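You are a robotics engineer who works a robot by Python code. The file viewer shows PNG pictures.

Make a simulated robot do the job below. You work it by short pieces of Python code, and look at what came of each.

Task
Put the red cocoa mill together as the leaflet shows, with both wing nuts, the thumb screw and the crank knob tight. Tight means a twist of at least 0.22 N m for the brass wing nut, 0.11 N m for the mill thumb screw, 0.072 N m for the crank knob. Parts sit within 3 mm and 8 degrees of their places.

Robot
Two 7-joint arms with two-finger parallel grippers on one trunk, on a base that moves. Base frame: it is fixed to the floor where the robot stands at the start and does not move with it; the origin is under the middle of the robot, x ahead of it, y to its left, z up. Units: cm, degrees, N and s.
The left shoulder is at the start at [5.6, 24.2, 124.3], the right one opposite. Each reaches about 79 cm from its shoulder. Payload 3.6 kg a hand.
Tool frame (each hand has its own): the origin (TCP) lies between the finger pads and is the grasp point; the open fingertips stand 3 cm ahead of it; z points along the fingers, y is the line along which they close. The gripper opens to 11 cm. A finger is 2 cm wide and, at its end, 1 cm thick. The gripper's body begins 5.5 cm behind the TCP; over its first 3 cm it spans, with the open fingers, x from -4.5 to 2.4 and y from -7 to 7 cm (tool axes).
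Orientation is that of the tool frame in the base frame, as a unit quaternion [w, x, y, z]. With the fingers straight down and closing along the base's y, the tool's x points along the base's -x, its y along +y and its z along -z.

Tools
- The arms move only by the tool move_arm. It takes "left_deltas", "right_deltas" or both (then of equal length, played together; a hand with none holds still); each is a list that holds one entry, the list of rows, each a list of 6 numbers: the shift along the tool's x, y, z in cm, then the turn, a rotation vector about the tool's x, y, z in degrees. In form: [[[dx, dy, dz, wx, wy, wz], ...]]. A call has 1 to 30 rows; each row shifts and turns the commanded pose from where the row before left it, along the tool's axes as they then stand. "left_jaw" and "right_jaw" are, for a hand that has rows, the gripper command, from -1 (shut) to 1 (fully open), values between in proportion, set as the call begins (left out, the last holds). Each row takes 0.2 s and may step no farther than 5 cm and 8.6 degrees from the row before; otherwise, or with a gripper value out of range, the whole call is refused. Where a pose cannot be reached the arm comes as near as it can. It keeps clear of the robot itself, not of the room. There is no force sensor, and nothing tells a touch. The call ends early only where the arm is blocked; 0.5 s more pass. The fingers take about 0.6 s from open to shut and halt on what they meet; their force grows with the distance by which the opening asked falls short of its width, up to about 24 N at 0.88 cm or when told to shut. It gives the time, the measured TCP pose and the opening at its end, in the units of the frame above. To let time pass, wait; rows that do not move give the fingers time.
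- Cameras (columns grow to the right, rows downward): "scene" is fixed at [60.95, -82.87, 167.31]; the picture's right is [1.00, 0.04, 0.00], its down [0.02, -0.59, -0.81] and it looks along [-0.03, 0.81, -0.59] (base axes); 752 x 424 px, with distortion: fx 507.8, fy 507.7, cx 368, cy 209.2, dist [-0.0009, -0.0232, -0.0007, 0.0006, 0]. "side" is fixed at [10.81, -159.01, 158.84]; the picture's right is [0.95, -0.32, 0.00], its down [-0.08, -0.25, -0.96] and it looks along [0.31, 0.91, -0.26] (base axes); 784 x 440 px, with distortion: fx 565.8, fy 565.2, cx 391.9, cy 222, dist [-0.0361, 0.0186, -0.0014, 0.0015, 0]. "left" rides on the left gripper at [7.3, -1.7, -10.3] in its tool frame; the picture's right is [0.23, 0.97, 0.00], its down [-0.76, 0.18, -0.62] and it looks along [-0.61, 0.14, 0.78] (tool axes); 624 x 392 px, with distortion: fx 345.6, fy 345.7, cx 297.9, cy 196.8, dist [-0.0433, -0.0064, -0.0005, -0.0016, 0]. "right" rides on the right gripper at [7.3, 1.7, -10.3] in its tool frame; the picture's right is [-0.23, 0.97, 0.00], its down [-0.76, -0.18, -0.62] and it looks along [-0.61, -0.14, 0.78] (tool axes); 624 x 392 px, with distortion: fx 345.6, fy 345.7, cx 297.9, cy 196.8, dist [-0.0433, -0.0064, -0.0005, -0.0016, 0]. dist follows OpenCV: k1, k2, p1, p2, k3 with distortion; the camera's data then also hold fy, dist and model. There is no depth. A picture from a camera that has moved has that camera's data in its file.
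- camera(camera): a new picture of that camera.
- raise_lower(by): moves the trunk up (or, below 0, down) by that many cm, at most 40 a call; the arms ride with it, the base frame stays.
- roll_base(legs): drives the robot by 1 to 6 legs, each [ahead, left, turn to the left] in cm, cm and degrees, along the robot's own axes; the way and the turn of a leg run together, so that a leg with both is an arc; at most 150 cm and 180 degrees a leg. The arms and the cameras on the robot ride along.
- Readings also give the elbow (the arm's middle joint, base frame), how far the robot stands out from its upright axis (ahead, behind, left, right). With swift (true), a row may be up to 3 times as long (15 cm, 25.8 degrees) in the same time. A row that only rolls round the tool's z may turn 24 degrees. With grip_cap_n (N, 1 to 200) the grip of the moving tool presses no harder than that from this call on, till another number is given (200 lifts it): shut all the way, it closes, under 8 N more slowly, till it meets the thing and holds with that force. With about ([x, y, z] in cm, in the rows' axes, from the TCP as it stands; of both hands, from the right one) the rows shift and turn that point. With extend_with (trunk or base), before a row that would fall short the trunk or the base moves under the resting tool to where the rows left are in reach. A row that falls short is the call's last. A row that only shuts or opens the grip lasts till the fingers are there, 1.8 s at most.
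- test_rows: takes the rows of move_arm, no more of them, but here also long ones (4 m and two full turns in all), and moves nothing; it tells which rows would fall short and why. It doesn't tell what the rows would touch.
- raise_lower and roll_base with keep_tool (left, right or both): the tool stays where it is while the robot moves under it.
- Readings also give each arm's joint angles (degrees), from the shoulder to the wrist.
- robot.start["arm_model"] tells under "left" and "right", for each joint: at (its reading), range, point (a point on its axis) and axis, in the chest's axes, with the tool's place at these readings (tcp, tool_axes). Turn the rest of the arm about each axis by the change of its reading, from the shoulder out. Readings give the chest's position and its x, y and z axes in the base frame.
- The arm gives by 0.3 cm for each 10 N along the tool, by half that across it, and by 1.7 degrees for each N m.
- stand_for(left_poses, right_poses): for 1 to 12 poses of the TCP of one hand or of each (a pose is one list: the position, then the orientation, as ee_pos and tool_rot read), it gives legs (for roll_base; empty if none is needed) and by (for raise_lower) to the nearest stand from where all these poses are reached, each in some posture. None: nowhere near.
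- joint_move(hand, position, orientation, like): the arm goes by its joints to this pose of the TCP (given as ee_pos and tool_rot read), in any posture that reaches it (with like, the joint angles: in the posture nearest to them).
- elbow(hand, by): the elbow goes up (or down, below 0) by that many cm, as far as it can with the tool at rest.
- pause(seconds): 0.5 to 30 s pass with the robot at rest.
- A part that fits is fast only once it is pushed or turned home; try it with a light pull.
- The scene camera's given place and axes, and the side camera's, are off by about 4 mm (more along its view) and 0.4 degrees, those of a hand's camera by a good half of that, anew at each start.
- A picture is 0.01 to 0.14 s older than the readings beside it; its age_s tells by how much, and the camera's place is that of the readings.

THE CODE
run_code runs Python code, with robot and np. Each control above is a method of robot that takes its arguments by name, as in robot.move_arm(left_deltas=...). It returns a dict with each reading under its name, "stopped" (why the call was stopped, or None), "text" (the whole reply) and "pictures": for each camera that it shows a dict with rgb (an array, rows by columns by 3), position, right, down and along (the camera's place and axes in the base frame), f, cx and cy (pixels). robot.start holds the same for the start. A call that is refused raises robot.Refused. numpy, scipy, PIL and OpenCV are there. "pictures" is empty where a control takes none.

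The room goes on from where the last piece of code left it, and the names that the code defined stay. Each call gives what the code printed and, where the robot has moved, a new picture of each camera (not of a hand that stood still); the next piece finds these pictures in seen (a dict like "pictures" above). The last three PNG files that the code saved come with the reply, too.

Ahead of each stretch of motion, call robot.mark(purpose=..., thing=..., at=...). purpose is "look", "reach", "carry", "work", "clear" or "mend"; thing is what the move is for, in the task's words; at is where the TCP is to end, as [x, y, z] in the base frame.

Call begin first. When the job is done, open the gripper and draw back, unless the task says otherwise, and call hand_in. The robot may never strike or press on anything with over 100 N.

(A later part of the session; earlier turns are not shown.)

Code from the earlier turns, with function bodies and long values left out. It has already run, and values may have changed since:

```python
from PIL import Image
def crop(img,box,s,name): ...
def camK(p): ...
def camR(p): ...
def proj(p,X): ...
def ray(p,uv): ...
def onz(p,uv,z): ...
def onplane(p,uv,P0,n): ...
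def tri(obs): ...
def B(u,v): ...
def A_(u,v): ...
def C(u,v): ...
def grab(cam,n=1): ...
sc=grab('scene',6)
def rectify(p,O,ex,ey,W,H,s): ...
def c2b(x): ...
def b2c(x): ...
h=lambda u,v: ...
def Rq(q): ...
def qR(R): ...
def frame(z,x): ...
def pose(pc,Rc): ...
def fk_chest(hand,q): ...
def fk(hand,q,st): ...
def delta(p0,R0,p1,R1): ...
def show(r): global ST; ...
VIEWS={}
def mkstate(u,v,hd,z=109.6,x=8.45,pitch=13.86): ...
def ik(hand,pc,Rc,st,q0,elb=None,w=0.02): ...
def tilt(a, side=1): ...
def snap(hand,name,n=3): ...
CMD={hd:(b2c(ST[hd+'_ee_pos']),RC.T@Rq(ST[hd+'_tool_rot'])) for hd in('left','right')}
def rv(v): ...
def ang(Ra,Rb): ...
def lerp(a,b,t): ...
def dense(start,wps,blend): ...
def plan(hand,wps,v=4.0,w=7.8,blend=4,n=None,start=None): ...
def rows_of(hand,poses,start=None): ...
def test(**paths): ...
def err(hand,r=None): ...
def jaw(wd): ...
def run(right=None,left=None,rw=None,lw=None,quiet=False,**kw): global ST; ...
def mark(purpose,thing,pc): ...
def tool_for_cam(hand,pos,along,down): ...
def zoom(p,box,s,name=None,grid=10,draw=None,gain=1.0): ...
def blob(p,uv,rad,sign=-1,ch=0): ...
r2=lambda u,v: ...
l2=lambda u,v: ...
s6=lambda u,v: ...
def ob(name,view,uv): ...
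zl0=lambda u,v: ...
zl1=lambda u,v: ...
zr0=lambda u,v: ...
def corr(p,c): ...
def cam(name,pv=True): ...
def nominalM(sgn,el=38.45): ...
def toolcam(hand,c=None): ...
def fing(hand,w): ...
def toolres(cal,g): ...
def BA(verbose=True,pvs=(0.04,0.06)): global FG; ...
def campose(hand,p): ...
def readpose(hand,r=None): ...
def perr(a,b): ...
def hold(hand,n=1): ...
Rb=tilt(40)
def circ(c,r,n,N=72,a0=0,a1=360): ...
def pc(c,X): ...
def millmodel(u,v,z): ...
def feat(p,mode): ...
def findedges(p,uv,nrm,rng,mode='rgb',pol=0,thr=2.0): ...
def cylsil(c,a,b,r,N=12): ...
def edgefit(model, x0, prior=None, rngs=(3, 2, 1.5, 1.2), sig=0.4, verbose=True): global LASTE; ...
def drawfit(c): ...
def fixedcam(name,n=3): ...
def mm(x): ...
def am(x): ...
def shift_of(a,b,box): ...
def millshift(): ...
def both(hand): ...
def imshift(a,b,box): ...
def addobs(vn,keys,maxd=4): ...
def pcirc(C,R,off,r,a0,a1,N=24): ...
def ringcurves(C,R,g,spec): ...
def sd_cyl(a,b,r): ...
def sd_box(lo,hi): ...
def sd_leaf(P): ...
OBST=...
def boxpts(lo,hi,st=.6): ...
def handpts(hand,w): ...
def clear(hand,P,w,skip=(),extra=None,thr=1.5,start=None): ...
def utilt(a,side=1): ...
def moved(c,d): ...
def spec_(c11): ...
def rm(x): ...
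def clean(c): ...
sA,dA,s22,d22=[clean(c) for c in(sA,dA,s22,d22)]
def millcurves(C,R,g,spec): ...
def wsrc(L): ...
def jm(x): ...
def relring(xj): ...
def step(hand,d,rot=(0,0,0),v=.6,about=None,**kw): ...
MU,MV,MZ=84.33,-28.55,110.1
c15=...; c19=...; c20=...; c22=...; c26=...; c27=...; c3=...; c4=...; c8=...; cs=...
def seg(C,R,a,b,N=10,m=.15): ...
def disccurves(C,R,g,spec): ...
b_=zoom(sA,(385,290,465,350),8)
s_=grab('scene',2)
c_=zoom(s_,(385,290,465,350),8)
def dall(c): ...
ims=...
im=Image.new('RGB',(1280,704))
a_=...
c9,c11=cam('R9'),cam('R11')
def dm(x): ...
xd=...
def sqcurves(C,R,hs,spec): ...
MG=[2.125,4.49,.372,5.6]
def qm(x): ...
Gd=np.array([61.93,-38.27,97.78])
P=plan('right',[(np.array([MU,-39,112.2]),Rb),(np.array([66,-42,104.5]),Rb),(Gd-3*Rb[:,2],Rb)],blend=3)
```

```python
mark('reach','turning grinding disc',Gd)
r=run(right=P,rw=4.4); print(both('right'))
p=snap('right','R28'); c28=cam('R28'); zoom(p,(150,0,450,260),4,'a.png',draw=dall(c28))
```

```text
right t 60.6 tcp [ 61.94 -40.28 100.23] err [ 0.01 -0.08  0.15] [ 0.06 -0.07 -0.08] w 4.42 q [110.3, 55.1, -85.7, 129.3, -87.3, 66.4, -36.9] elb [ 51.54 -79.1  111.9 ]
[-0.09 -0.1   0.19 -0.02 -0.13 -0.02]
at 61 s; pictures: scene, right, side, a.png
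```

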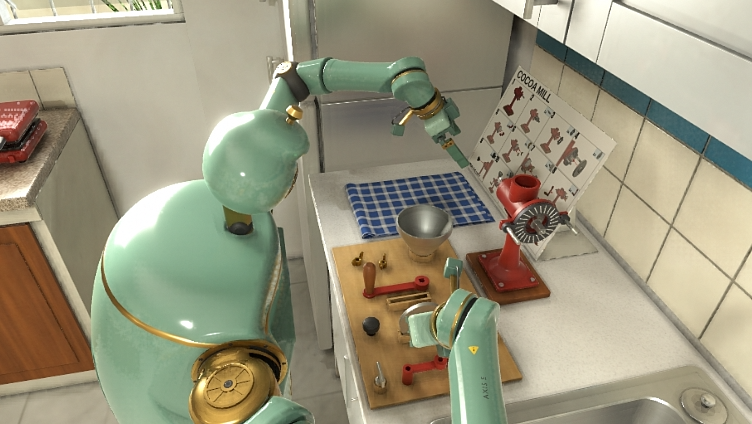

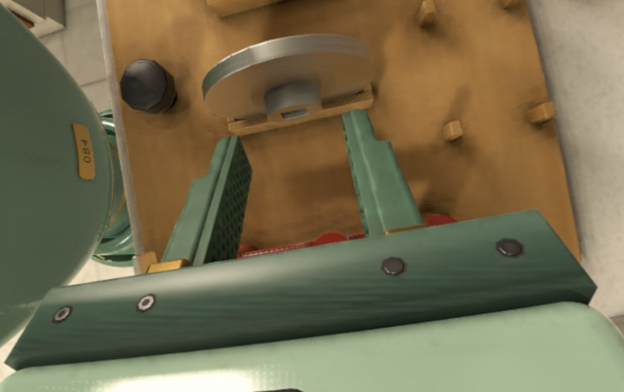

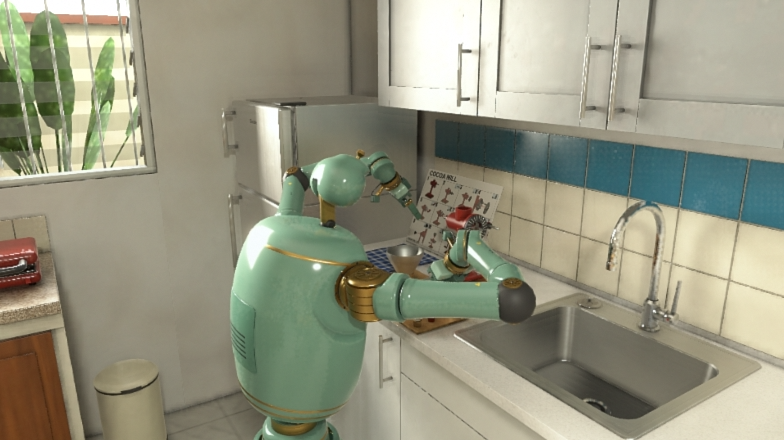

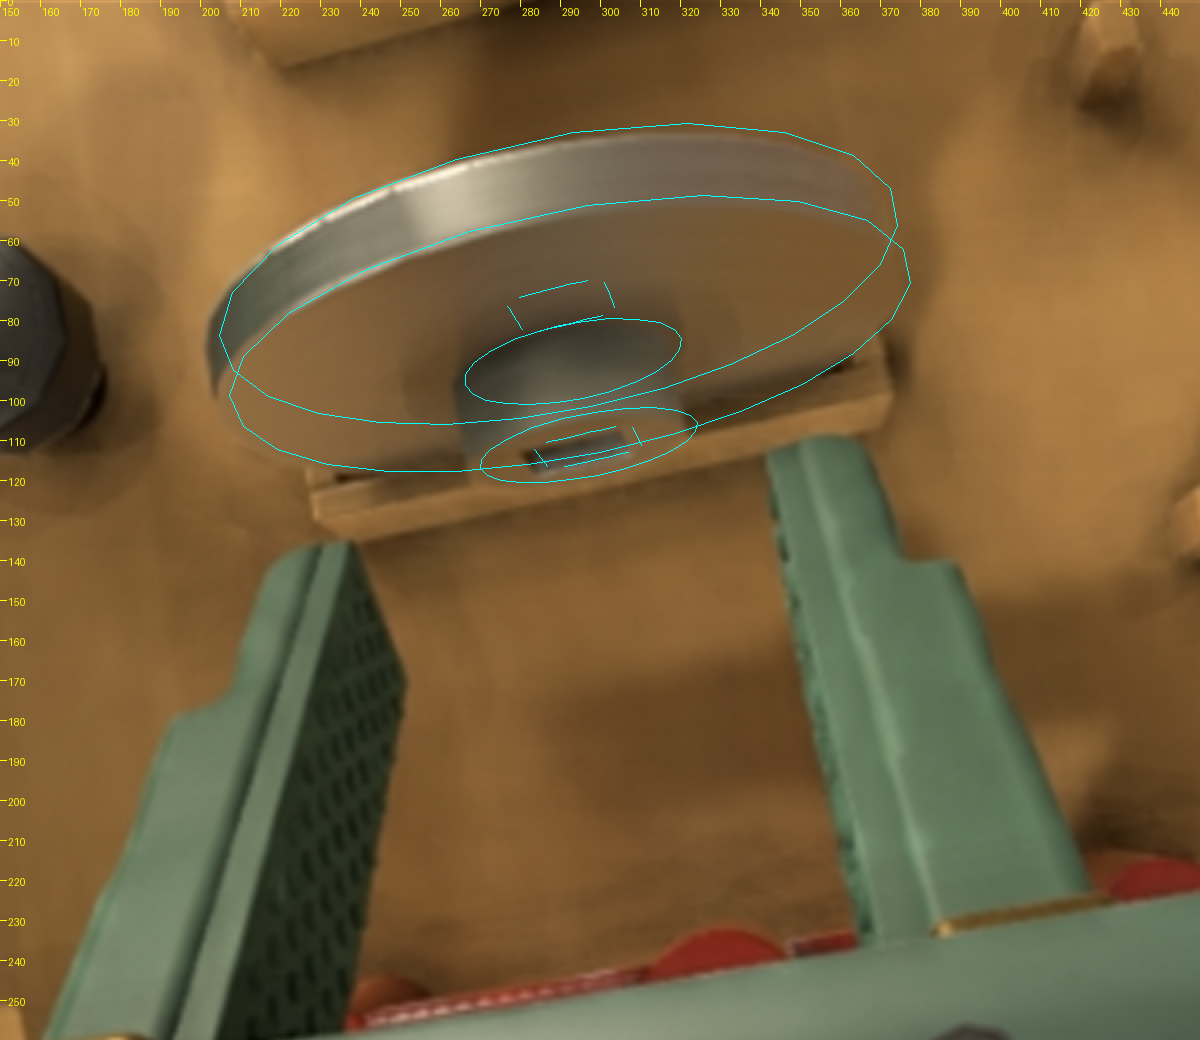

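```python
sB=fixedcam('sc',4)
def locate(c,fn,verbose=False,rngs=(5,3,2,1.2),pr_=.15):
    x=edgefit(lambda x:fn(moved(c,x)),[0,0,0],[pr_]*3,rngs=rngs,verbose=verbose); return x
dspec=lambda m:[(m,'outb',10,170),(m,'out',20,70),(m,'hubsil',(0,1),0),(m,'out',180,215),(m,'sq',(0,1,3),0)]
d=locate(c28,lambda m:disccurves(xd[:3],rv(xd[3:6]),xd[6:12],dspec(m)),True)
e=perr(campose('right',VIEWS['R28']),CMD['right'])[:3]+d; print('true err',e)
r=run(right=plan('right',[(Gd-e*[1,1,.8],Rb)],v=1.5)); print(both('right'))
p=snap('right','R29'); c29=cam('R29')
d=locate(c29,lambda m:disccurves(xd[:3],rv(xd[3:6]),xd[6:12],dspec(m)[:3]),True); print('tcp',campose('right',p)[0]+d,'want',Gd)
zoom(p,(150,0,450,260),4,'a.png',draw=drawfit(c29))
```

```text
fit [0.156, 0.077, -0.06] 
 +- [0.005, 0.011, 0.025] 
 res [(21, -0.05, 0.38), (24, -0.14, 0.39), (8, -0.02, 0.26), (8, -0.11, 0.07), (22, 0.13, 0.63), (10, -0.32, 0.07), (10, -0.4, 0.06), (10, -0.15, 0.11)]
true err [-0.03 -0.05  0.16]
right t 62.5 tcp [ 62.06 -38.26  97.59] err [ 0.1  -0.03 -0.06] [ 0.06 -0.13  0.07] w 4.42 q [107.3, 51.5, -87.9, 129.1, -92.2, 62.5, -32.7] elb [ 53.14 -78.08 110.74]
[ 0.17 -0.05 -0.06 -0.   -0.14  0.04]
fit [-0.083, 0.081, 0.002] 
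 +- [0.006, 0.015, 0.031] 
 res [(19, -0.07, 0.3), (24, 0.08, 0.16), (8, -0.11, 0.18), (6, 0.04, 0.26)]
tcp [ 62.12 -38.21  97.58] want [ 61.93 -38.27  97.78]
at 63 s; pictures: scene, right, side, a.png
```

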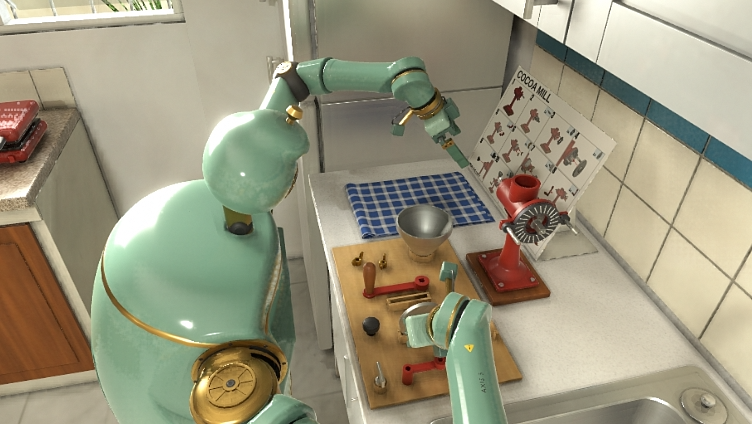

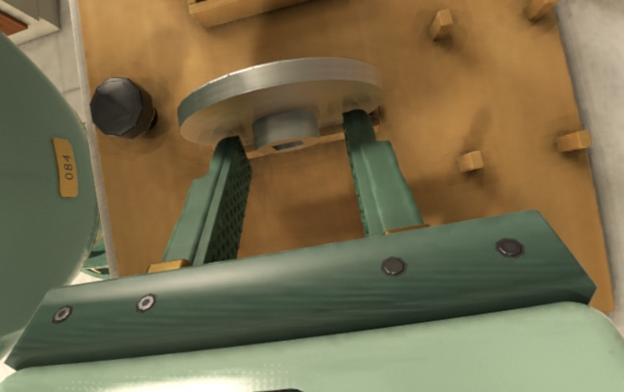

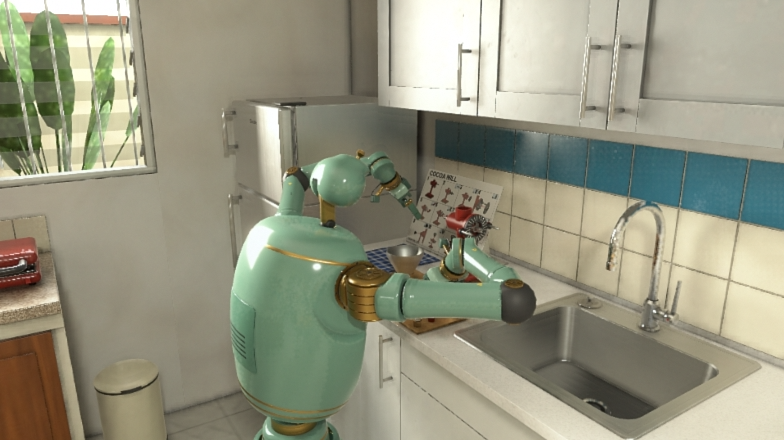

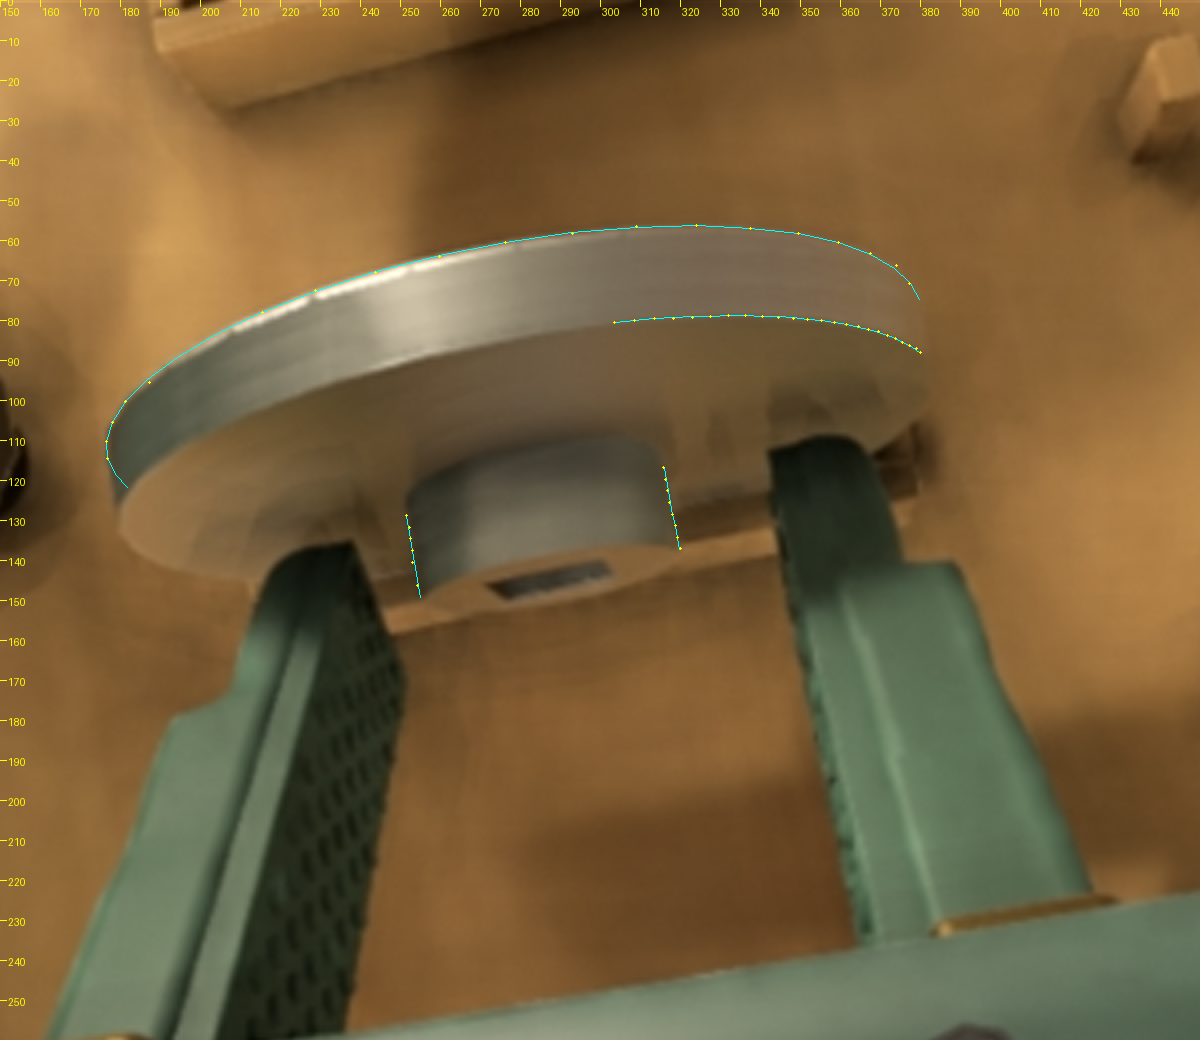

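```python
r=step('right',[-.15,-.02,.1]); p=snap('right','R30',1); c30=cam('R30')
d=locate(c30,lambda m:disccurves(xd[:3],rv(xd[3:6]),xd[6:12],dspec(m)[:3])); print('tcp',campose('right',p)[0]+d,'want',Gd)
r=run(right=hold('right'),rw=0); p=snap('right','R31'); print(imshift(VIEWS['R30'],p,(170,10,260,45)),imshift(VIEWS['R30'],p,(260,130,320,158)))
mark('carry','turning grinding disc',[MU,-33,MZ+1.6])
r=step('right',[0,0,3.2],v=1.6); p=snap('right','R32'); print(imshift(VIEWS['R31'],p,(260,130,320,158)),imshift(VIEWS['R31'],p,(220,55,340,100)))
zoom(VIEWS['R31'],(150,30,420,200),4,'a.png');zoom(p,(150,30,420,200),4,'b.png')
```

```text
right t 63.2 tcp [ 61.9  -38.32  97.63] err [ 0.09 -0.08 -0.12] [ 0.06 -0.07 -0.08] w 4.42 q [107.4, 51.5, -87.8, 129.4, -92.4, 62.5, -32.2] elb [ 53.   -78.34 110.58]
tcp [ 62.   -38.22  97.63] want [ 61.93 -38.27  97.78]
right t 63.9 tcp [ 61.85 -38.3   97.6 ] err [ 0.04 -0.06 -0.15] [ 0.06 -0.07 -0.08] w 2.73 q [107.4, 51.4, -87.8, 129.5, -92.5, 62.5, -32.0] elb [ 52.82 -78.07 110.85]
(array([1.51, 0.46], dtype=float32), 0.896) (array([2.02, 0.68], dtype=float32), 0.886)
right t 65.1 tcp [ 61.86 -38.42 100.96] err [ 0.05 -0.18  0.01] [ 0.06 -0.13  0.07] w 2.73 q [111.6, 51.2, -85.8, 128.5, -88.1, 65.5, -32.8] elb [ 52.89 -78.07 112.37]
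(array([-0.85,  0.22], dtype=float32), 0.691) (array([-1.  ,  0.33], dtype=float32), 0.967)
at 65 s; pictures: scene, right, side, a.png, b.png
```

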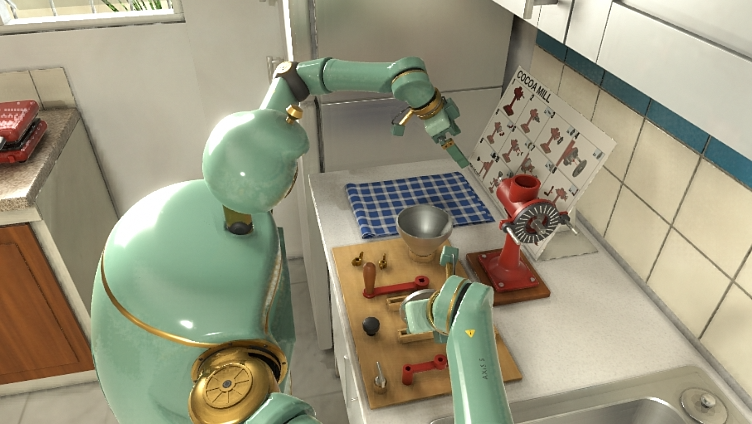

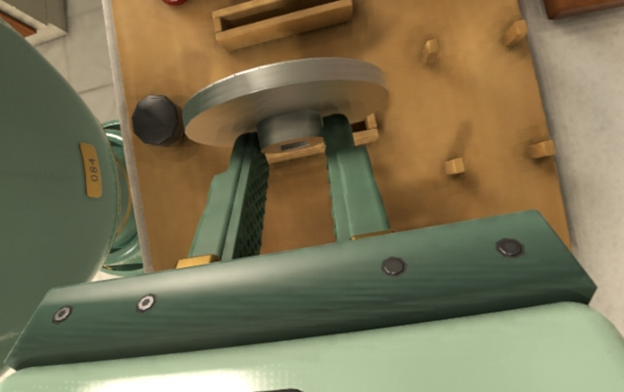

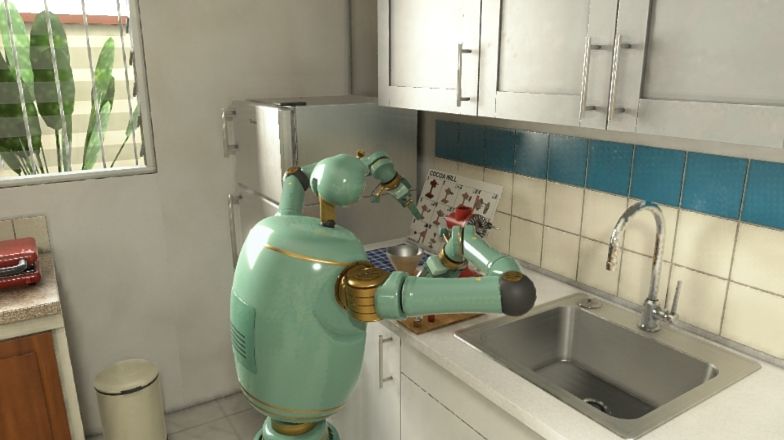

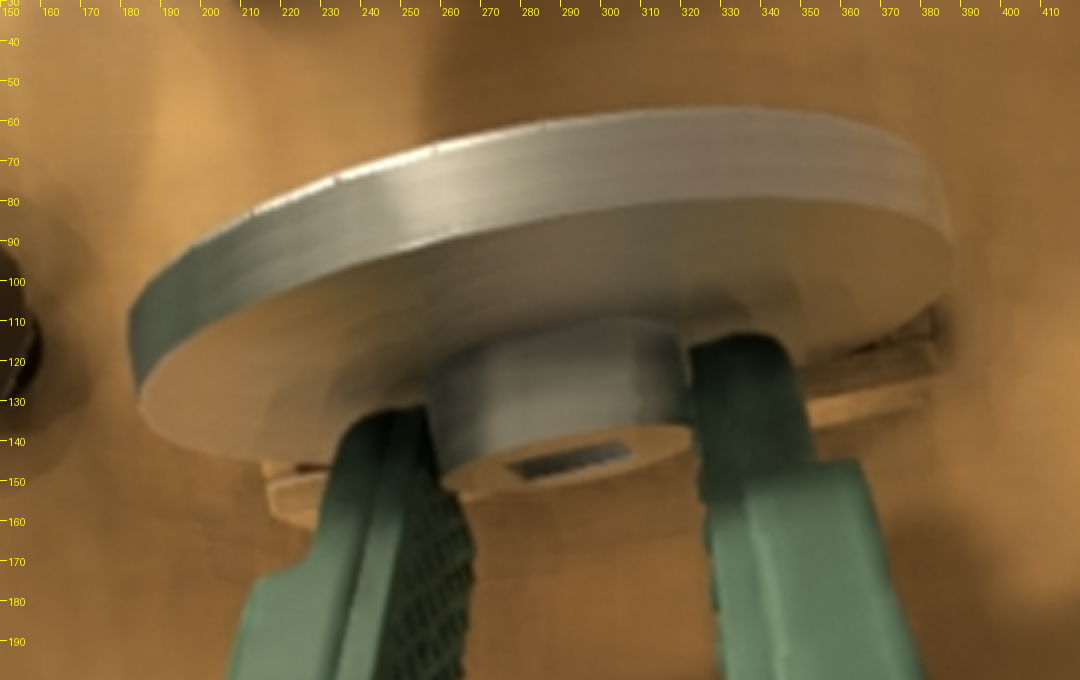

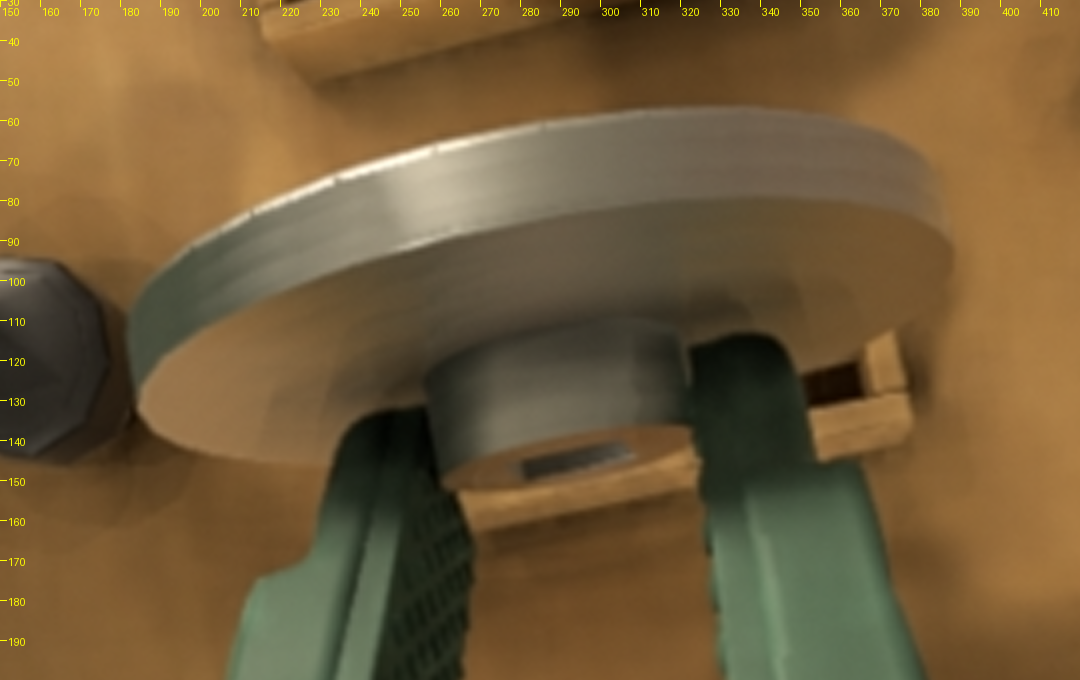

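```python
for k in('disc','dischub'): OBST.pop(k)
doff=np.array([0,3.48,-1.5])
dpts=np.concatenate([pcirc(doff,np.eye(3),(0,y,0),4.3,0,360,40) for y in(0,-.75)])@Rb
T=np.array([MU+.03,-35.9,MZ+1.5])
P=plan('right',[(np.array([68,-39,108.5]),Rb),(np.array([MU,-39.3,MZ+1.5]),Rb),(T,Rb)],v=3.3,blend=2)
clear('right',P,2.7,extra=dpts); 
r=run(right=P); print(both('right'))
p=snap('right','R33'); c33=cam('R33'); s33=fixedcam('sc'); d33=fixedcam('sd')
zoom(p,(100,0,480,200),4,'a.png'); zoom(s33,(490,180,600,270),10,'b.png'); zoom(d33,(440,190,520,260),12,'c.png')
```

```text
clear {('held', 'stud1'): (1.03, 9.5), ('held', 'stud2'): (0.81, 10.5), ('finger', 'augsq'): (1.37, 10.5)}
right t 67.7 tcp [ 84.44 -35.92 111.58] err [ 0.08 -0.02 -0.02] [ 0.06 -0.07 -0.08] w 2.73 q [119.7, 18.6, -86.1, 54.8, -80.6, 96.2, -80.0] elb [ 60.32 -62.58 117.96]
[ 0.14 -0.04  0.01  0.03 -0.1  -0.04]
at 68 s; pictures: scene, right, side, a.png, b.png, c.png
```

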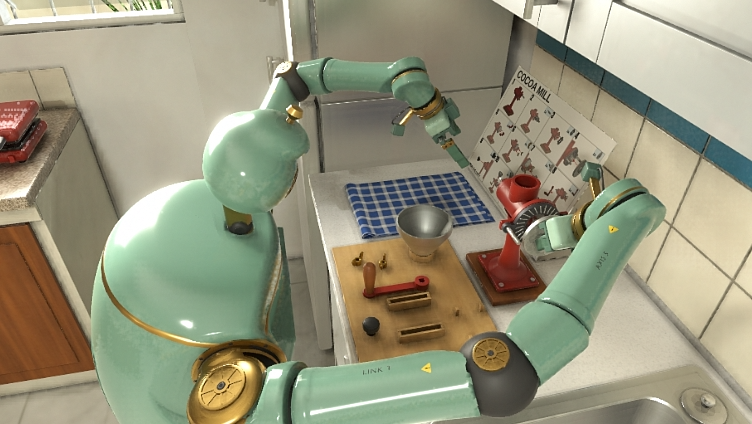

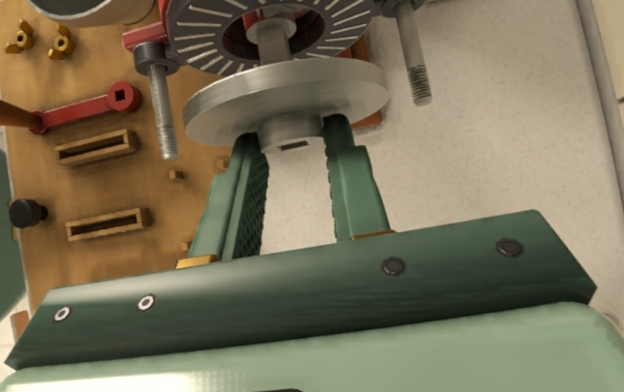

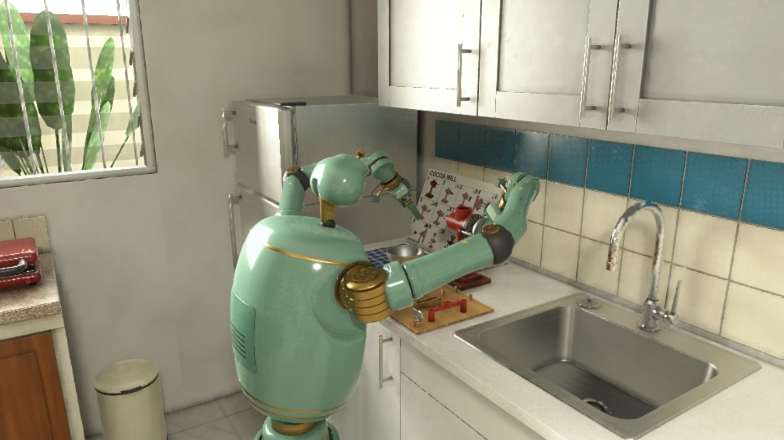

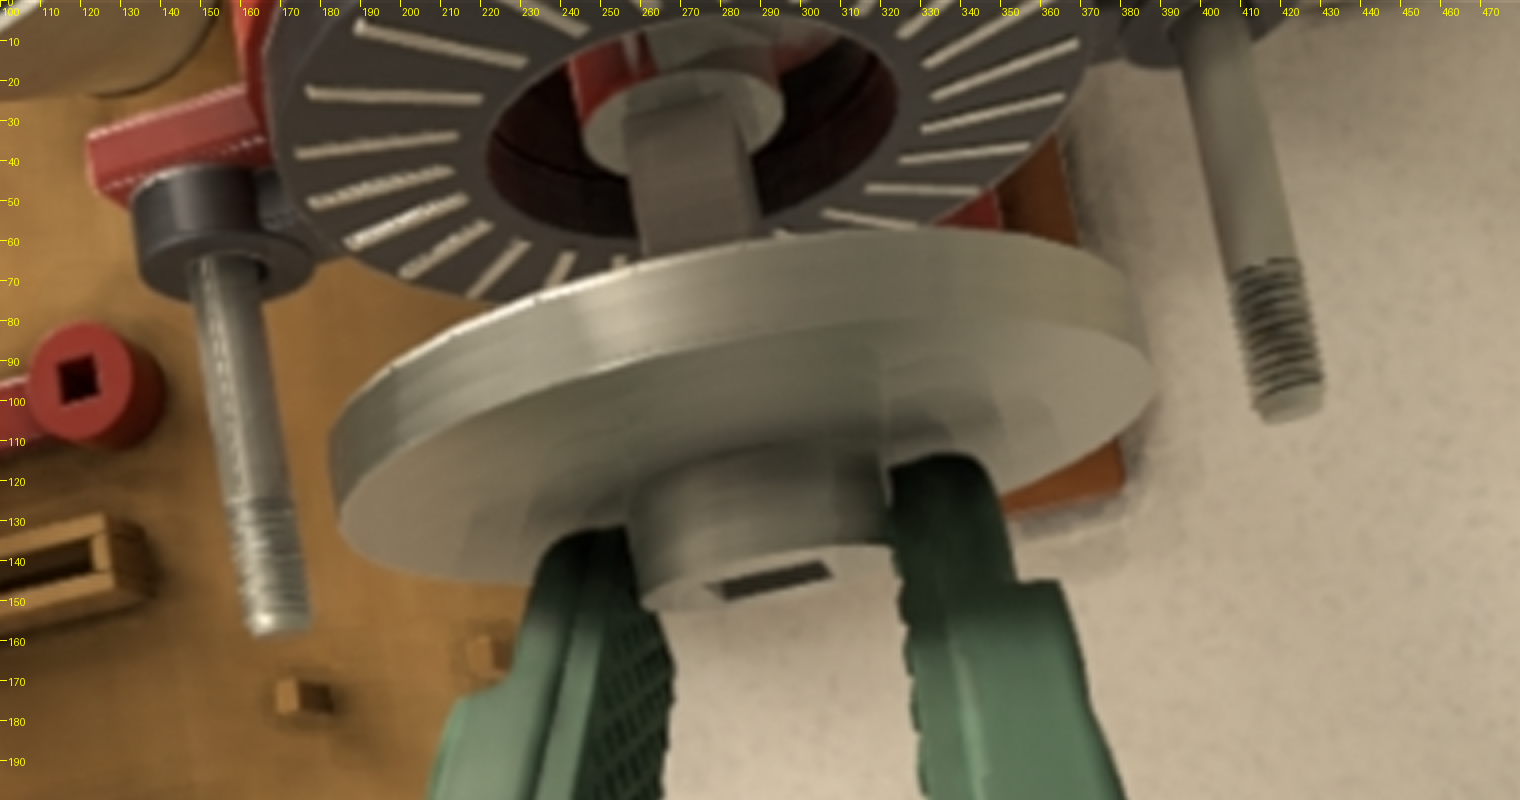

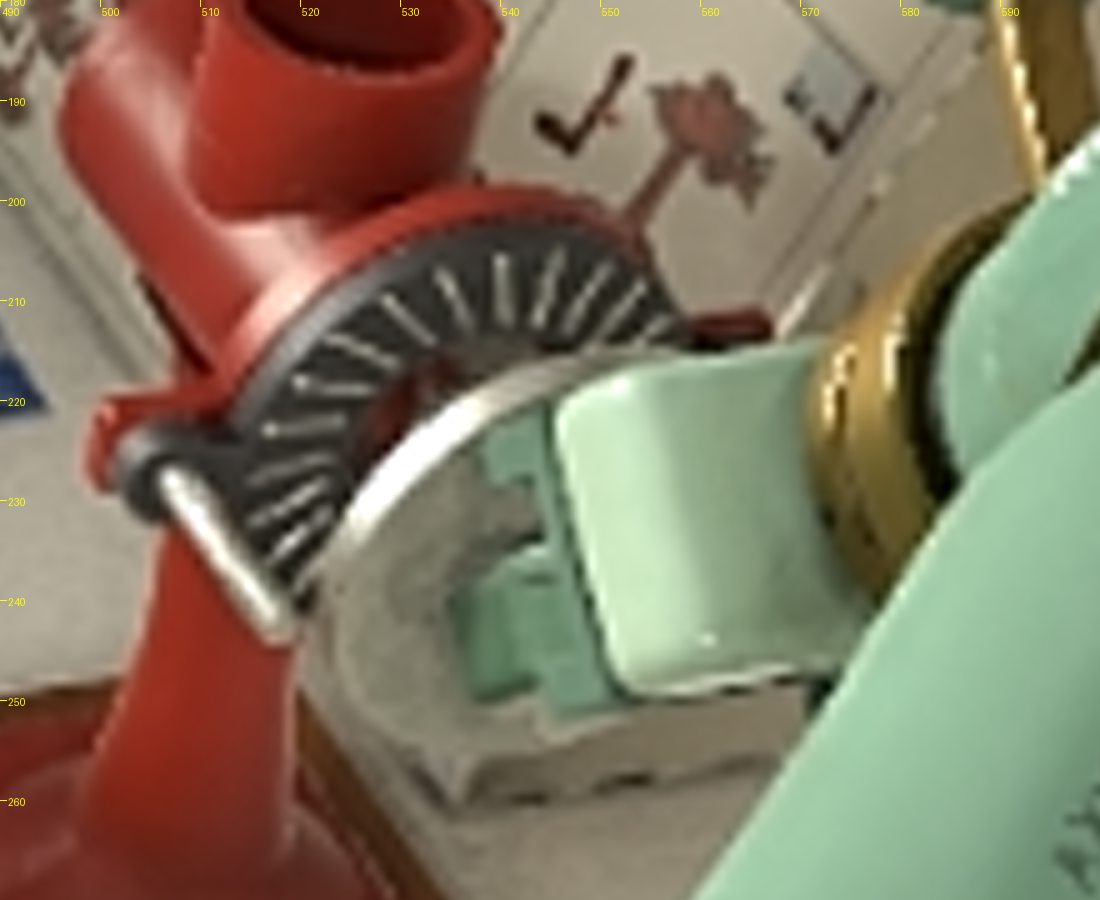

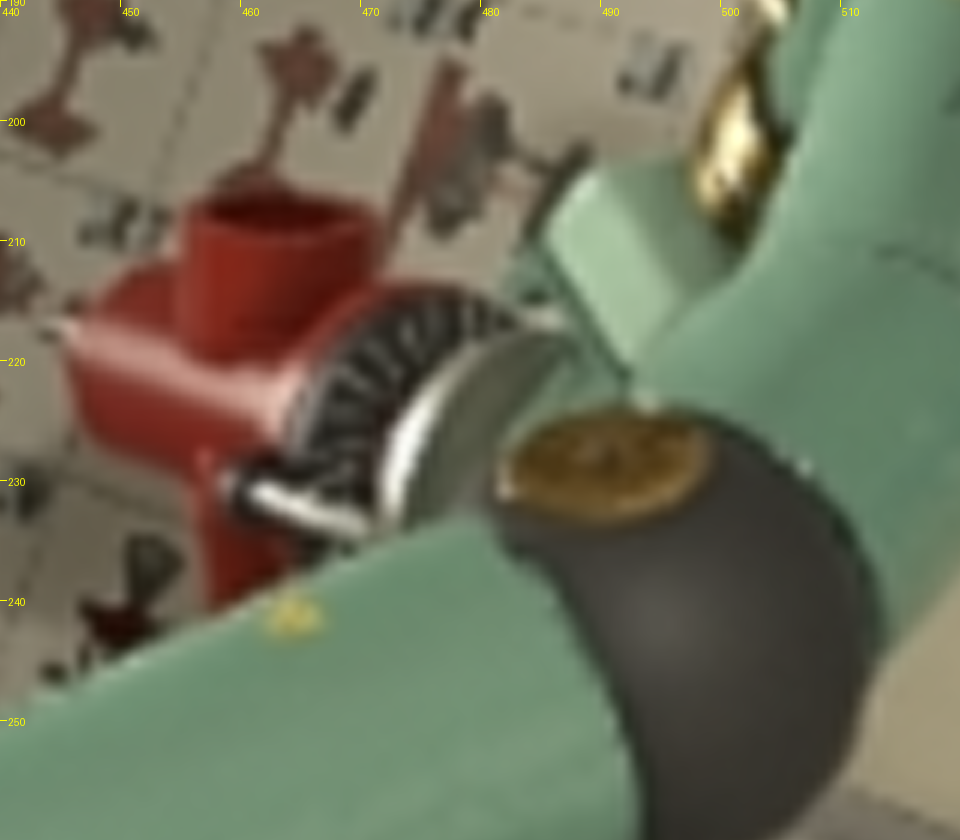

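```python
MC=np.array([MU,MV,MZ]); MR=rv([0,0,.2]); RG=np.array([4.41,2.28,.73,.97,.42,-.01,.75]); DG=xd[6:12].copy()
def discfit(c,s,D0,extra=True):
    def f(x):
        m=moved(c,x[:3]); ms=moved(s,np.array([-.09,-.02,-.05])+x[9:12])
        L=millcurves(MC,MR,MG,[(m,'s-',1.4,3.4),(m,'s+',1.6,3.4)])
        L+=wsrc(ringcurves(MC+[0,-.75,-.04],MR,RG,[(m,'in',-20,50),(m,'in',130,200),(m,'e-',170,290),(m,'e-b',60,150),(m,'out',200,225),(ms,'outb',70,160)]))
        L+=disccurves(x[3:6],rv(x[6:9]),DG,[(m,'outb',30,90),(m,'outb',145,170),(m,'out',185,225),(m,'out',-35,5),(m,'out',20,70),(m,'sq',(0,1,2,3),0),(m,'hub',235,290),(ms,'outb',80,150)])
        Cq=MC+MR@[x[12],0,-.04]
        L+=sqcurves(Cq,MR,x[13],[(m,-1,1,-1.5,-2.2),(m,1,-1,-1.0,-1.6)]); L+=[(m,pcirc(Cq,MR,(0,x[14],0),1.08,150,230,12),{'src':c}),(m,pcirc(Cq,MR,(0,x[14],0),1.08,-40,60,12),{'src':c})]
        return L
    x=edgefit(f,[0,0,0]+list(D0)+[0,0,0]+[0,0,0]+[0,.59,-.7],[.15]*3+[.3]*3+[1,2,1]+[.04]*3+[.1,.03,.1],rngs=(4,3,2,1.5,1.2))
    print('back hole rel. axis',MR.T@(x[3:6]+rv(x[6:9])@[0,1.85,0]-MC),'auger u',x[12]); return x
xf=discfit(c33,s33,CMD['right'][0]+[.1,1.63,-1.5])
zoom(c33,(100,0,480,200),4,'a.png',draw=drawfit(c33)); zoom(s33,(490,180,600,270),10,'b.png',draw=drawfit(s33))
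```

```text
fit [-0.221, 0.072, -0.03, 84.35, -34.251, 110.096, 0.068, -1.266, 0.262, 0.02, -0.04, -0.036, -0.03, 0.599, -0.605] 
 +- [0.003, 0.007, 0.009, 0.006, 0.009, 0.018, 0.101, 1.012, 0.082, 0.034, 0.031, 0.031, 0.005, 0.004, 0.011] 
 res [(16, 0.28, 0.22), (16, 0.01, 0.08), (16, -0.07, 0.05), (16, 0.25, 0.29), (24, 0.64, 0.58), (14, -0.52, 0.32), (14, 0.1, 0.46), (16, -0.59, 0.55), (19, -0.89, 0.44), (24, 0.33, 0.17), (22, -0.07, 0.33), (16, 0.04, 0.43), (23, 0.56, 0.27), (21, 0.33, 0.13), (19, -0.11, 0.17), (10, -0.07, 0.08), (10, -0.12, 0.05), (10, 0.27, 0.06), (10, -0.14, 0.11), (18, -0.65, 0.34), (24, -0.12, 0.15), (11, 0.02, 0.11), (11, -0.02, 0.11), (9, 0.31, 0.24), (11, 0.64, 0.27)]
back hole rel. axis [-0.   -3.85 -0.  ] auger u -0.03030025086743804
at 68 s; pictures: a.png, b.png
```

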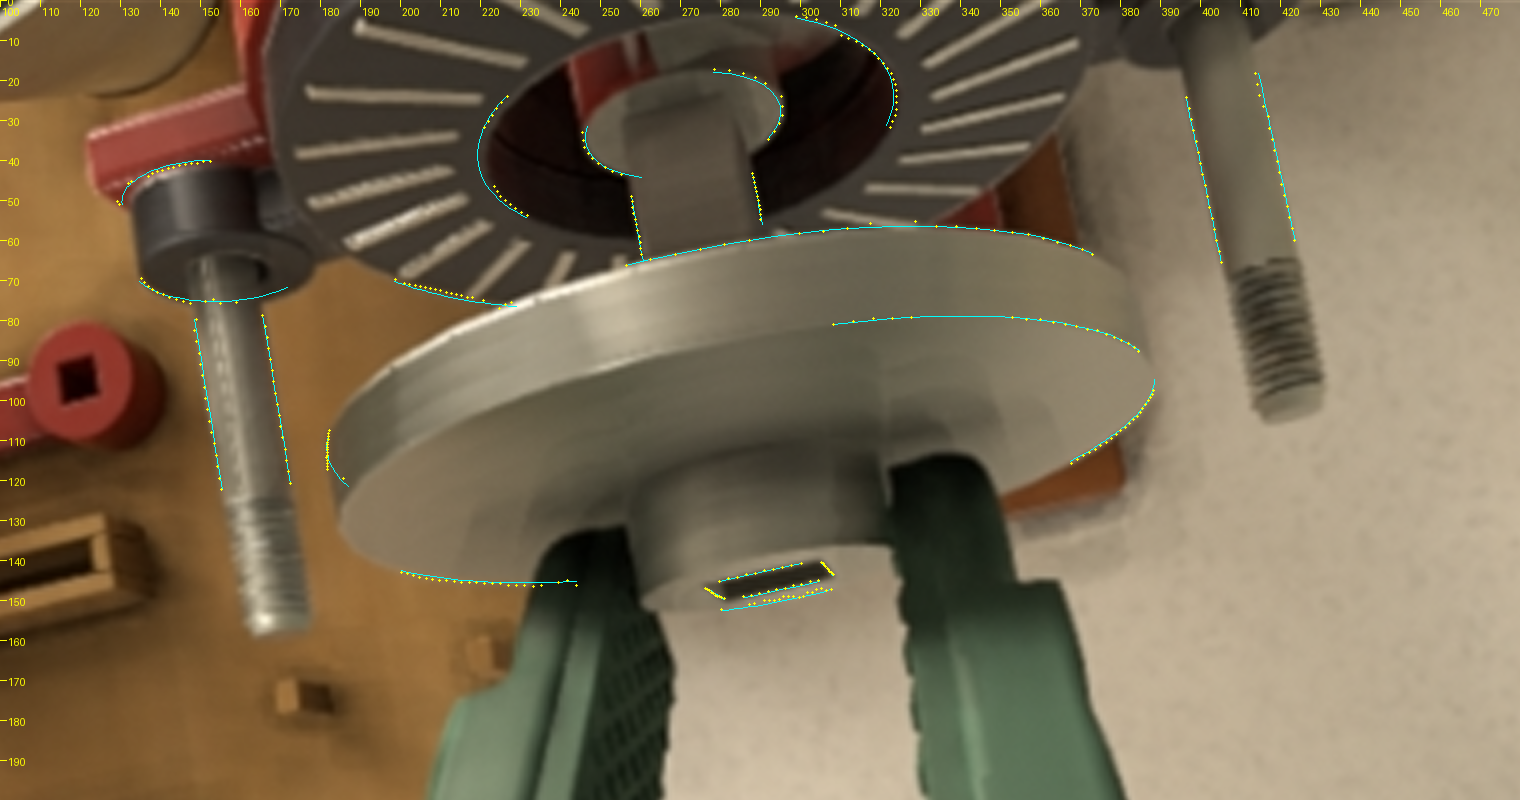

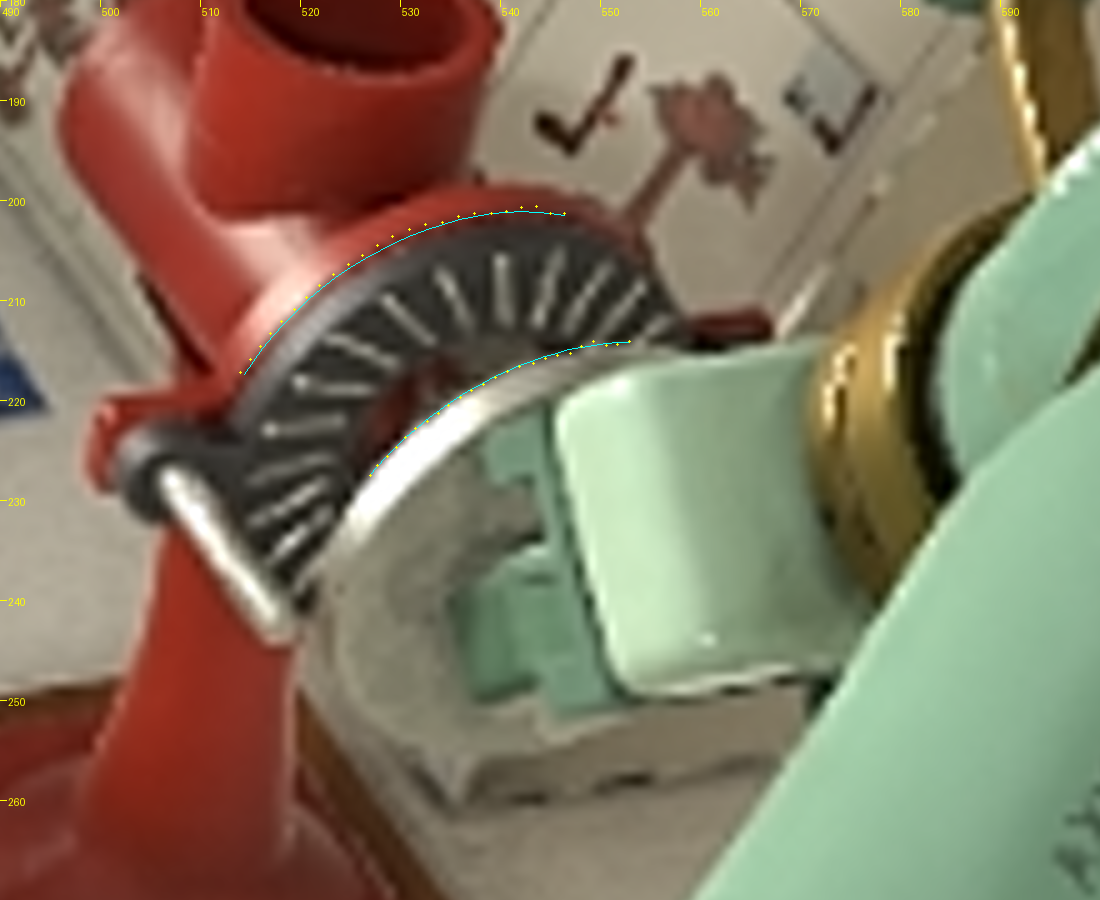

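```python
r=step('right',[-.03,1.4,-.04],v=.4); print(both('right'))
p=snap('right','R34'); c34=cam('R34'); s34=fixedcam('sc')
print(imshift(VIEWS['R33'],p,(265,132,315,156)))
xf=discfit(c34,s34,xf[3:6]+[0,1.35,0]); zoom(c34,(100,0,480,200),4,'a.png',draw=drawfit(c34))
```

```text
right t 69.2 tcp [ 84.46 -34.63 111.53] err [ 0.13 -0.13 -0.03] [ 0.06 -0.07 -0.08] w 2.73 q [119.7, 16.6, -86.0, 53.5, -80.6, 95.7, -79.3] elb [ 61.03 -61.61 118.03]
[ 0.15 -0.04 -0.02  0.04 -0.08 -0.03]
(array([-0.05, -0.51], dtype=float32), 0.536)
fit [-0.101, -0.068, 0.079, 84.417, -32.885, 110.102, -0.008, -1.27, 0.259, 0.01, -0.026, -0.028, -0.121, 0.622, -0.597] 
 +- [0.003, 0.007, 0.009, 0.006, 0.008, 0.018, 0.096, 1.031, 0.077, 0.035, 0.031, 0.032, 0.008, 0.008, 0.013] 
 res [(16, 0.26, 0.21), (16, -0.03, 0.14), (16, -0.07, 0.08), (16, 0.26, 0.08), (19, 0.56, 0.22), (8, -1.07, 1.0), (17, 0.23, 0.68), (7, 0.46, 0.77), (13, -0.01, 0.75), (24, 0.44, 0.18), (24, -0.08, 0.31), (16, 0.06, 0.42), (23, 0.22, 0.26), (22, 0.29, 0.2), (19, -0.08, 0.2), (10, -0.11, 0.08), (10, -0.19, 0.04), (10, 0.3, 0.05), (10, -0.07, 0.11), (24, -0.01, 0.09), (23, -0.18, 0.2), (7, 0.04, 0.52), (1, -0.02, 0.0), (4, -0.13, 0.39), (4, -0.15, 0.31)]
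back hole rel. axis [ 0.07 -2.49  0.  ] auger u -0.12106002078295788
at 69 s; pictures: scene, right, side, a.png
```

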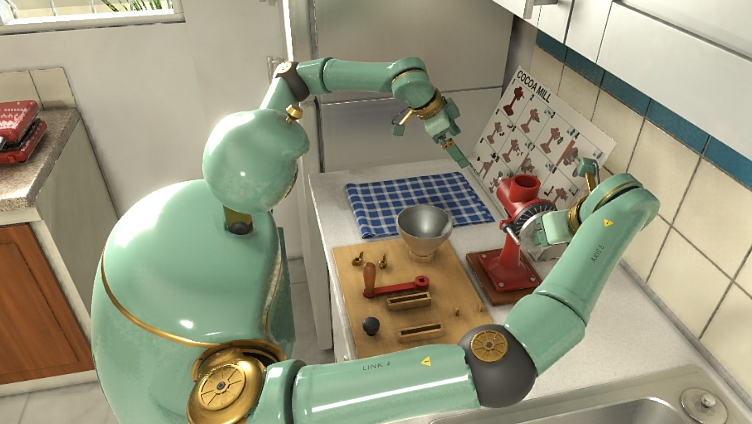

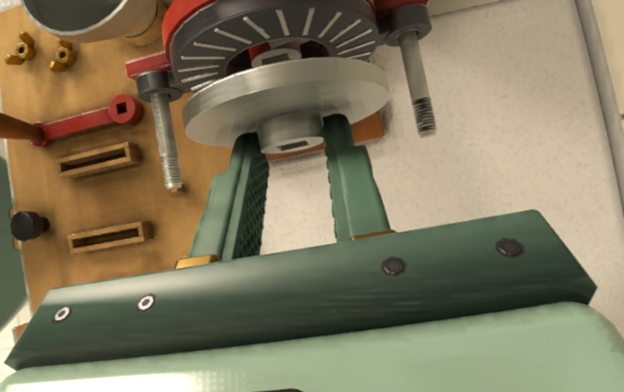

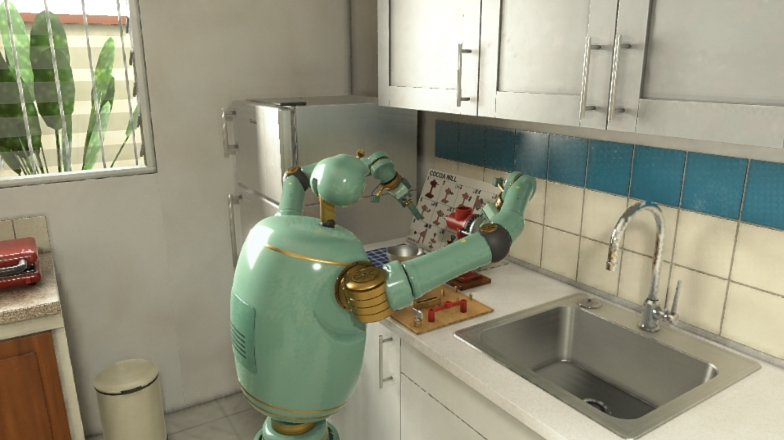

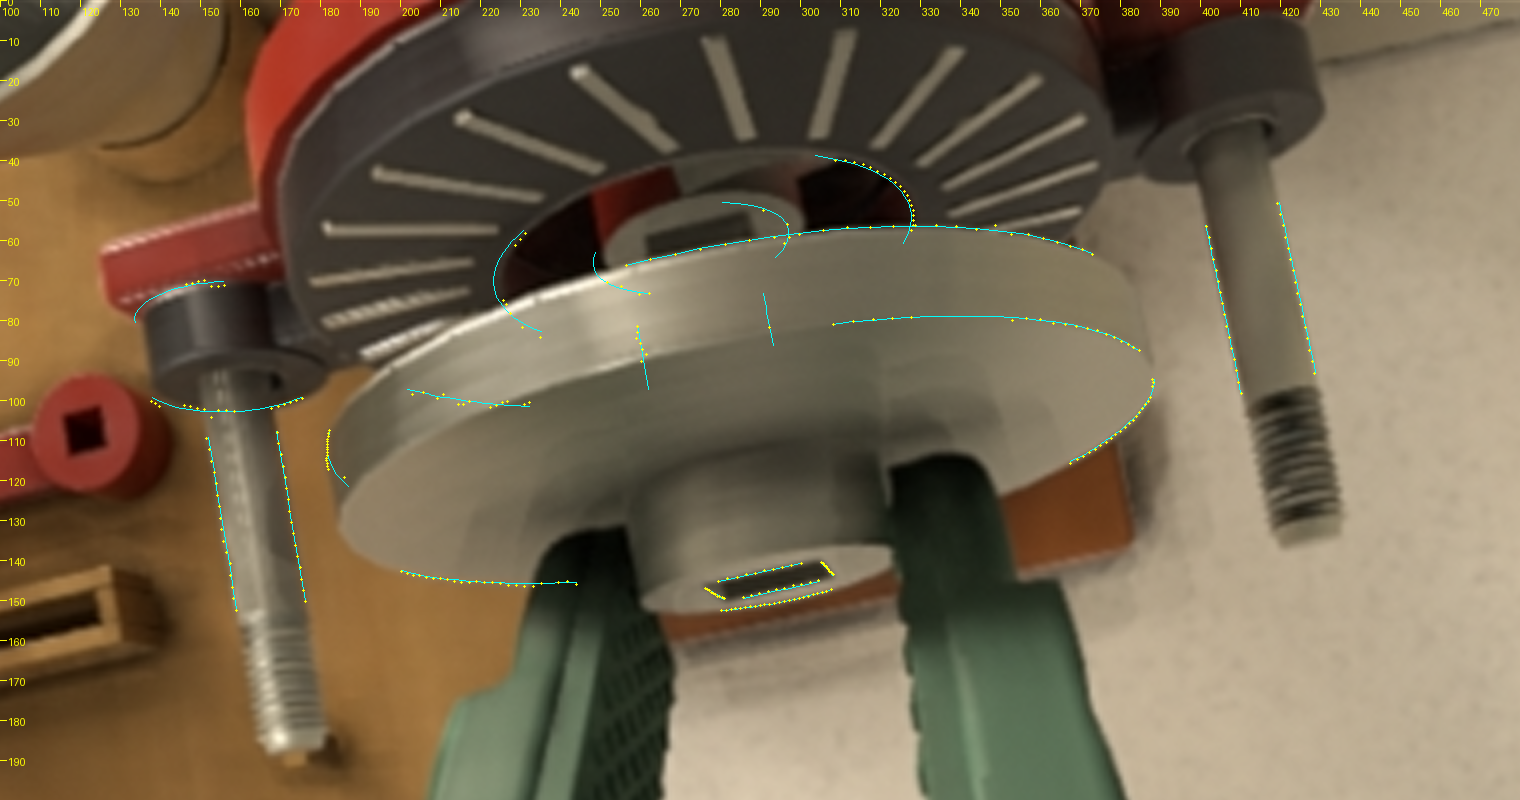

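```python
mark('work','turning grinding disc',CMD['right'][0]+[0,2.1,0])
r=step('right',[-.07,1.55,0],v=.6); print(both('right'))
r=step('right',[0,.55,0],v=.5); print(both('right'))
p=snap('right','R35'); c35=cam('R35')
def discfit2(c,D0):
    def f(x):
        m=moved(c,x[:3])
        L=millcurves(MC,MR,MG,[(m,'s-',1.4,3.4),(m,'s+',1.6,3.4),(m,'fl',30,130,{'mode':'c'})])
        L+=disccurves(x[3:6],rv(x[6:9]),DG,[(m,'outb',30,150),(m,'out',185,225),(m,'out',-35,5),(m,'out',20,70),(m,'hub',235,290)])
        return L
    x=edgefit(f,[0,0,0]+list(D0)+[0,0,0],[.15]*3+[.3]*3+[1,2,1],rngs=(4,3,2,1.5,1.2))
    print('back face rel. flange',MR.T@(x[3:6]+rv(x[6:9])@[0,1.85,0]-MC)); return x
xf=discfit2(c35,[MU,-31.15,MZ]); zoom(c35,(100,0,480,220),4,'a.png',draw=drawfit(c35))
```

```text
right t 70.4 tcp [ 84.42 -33.05 111.63] err [ 0.16 -0.1   0.07] [-0.03 -0.2   0.05] w 2.73 q [119.8, 14.5, -85.8, 52.6, -80.8, 95.0, -77.9] elb [ 61.16 -60.58 118.  ]
[ 0.11 -0.09  0.04 -0.08 -0.13 -0.03]
right t 71.3 tcp [ 84.38 -32.85 111.61] err [ 0.12 -0.45  0.05] [-0.03 -0.2   0.05] w 2.73 q [119.7, 13.9, -85.8, 52.0, -80.8, 94.9, -77.9] elb [ 60.92 -60.19 118.11]
[ 0.1  -0.41  0.07 -0.02 -0.15  0.02]
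fit [0.016, 0.017, 0.01, 84.363, -31.132, 110.166, 0.015, 0.144, 0.271] 
 +- [0.003, 0.007, 0.009, 0.008, 0.011, 0.029, 0.128, 1.915, 0.068] 
 res [(16, 0.12, 0.12), (16, -0.13, 0.14), (16, -0.22, 0.08), (16, 0.22, 0.09), (23, -0.03, 0.21), (24, -0.09, 0.21), (21, 0.05, 0.21), (24, 0.1, 0.13), (19, 0.08, 0.15), (23, -0.41, 0.52)]
back face rel. flange [ 0.02 -0.73  0.07]
at 71 s; pictures: scene, right, side, a.png
```

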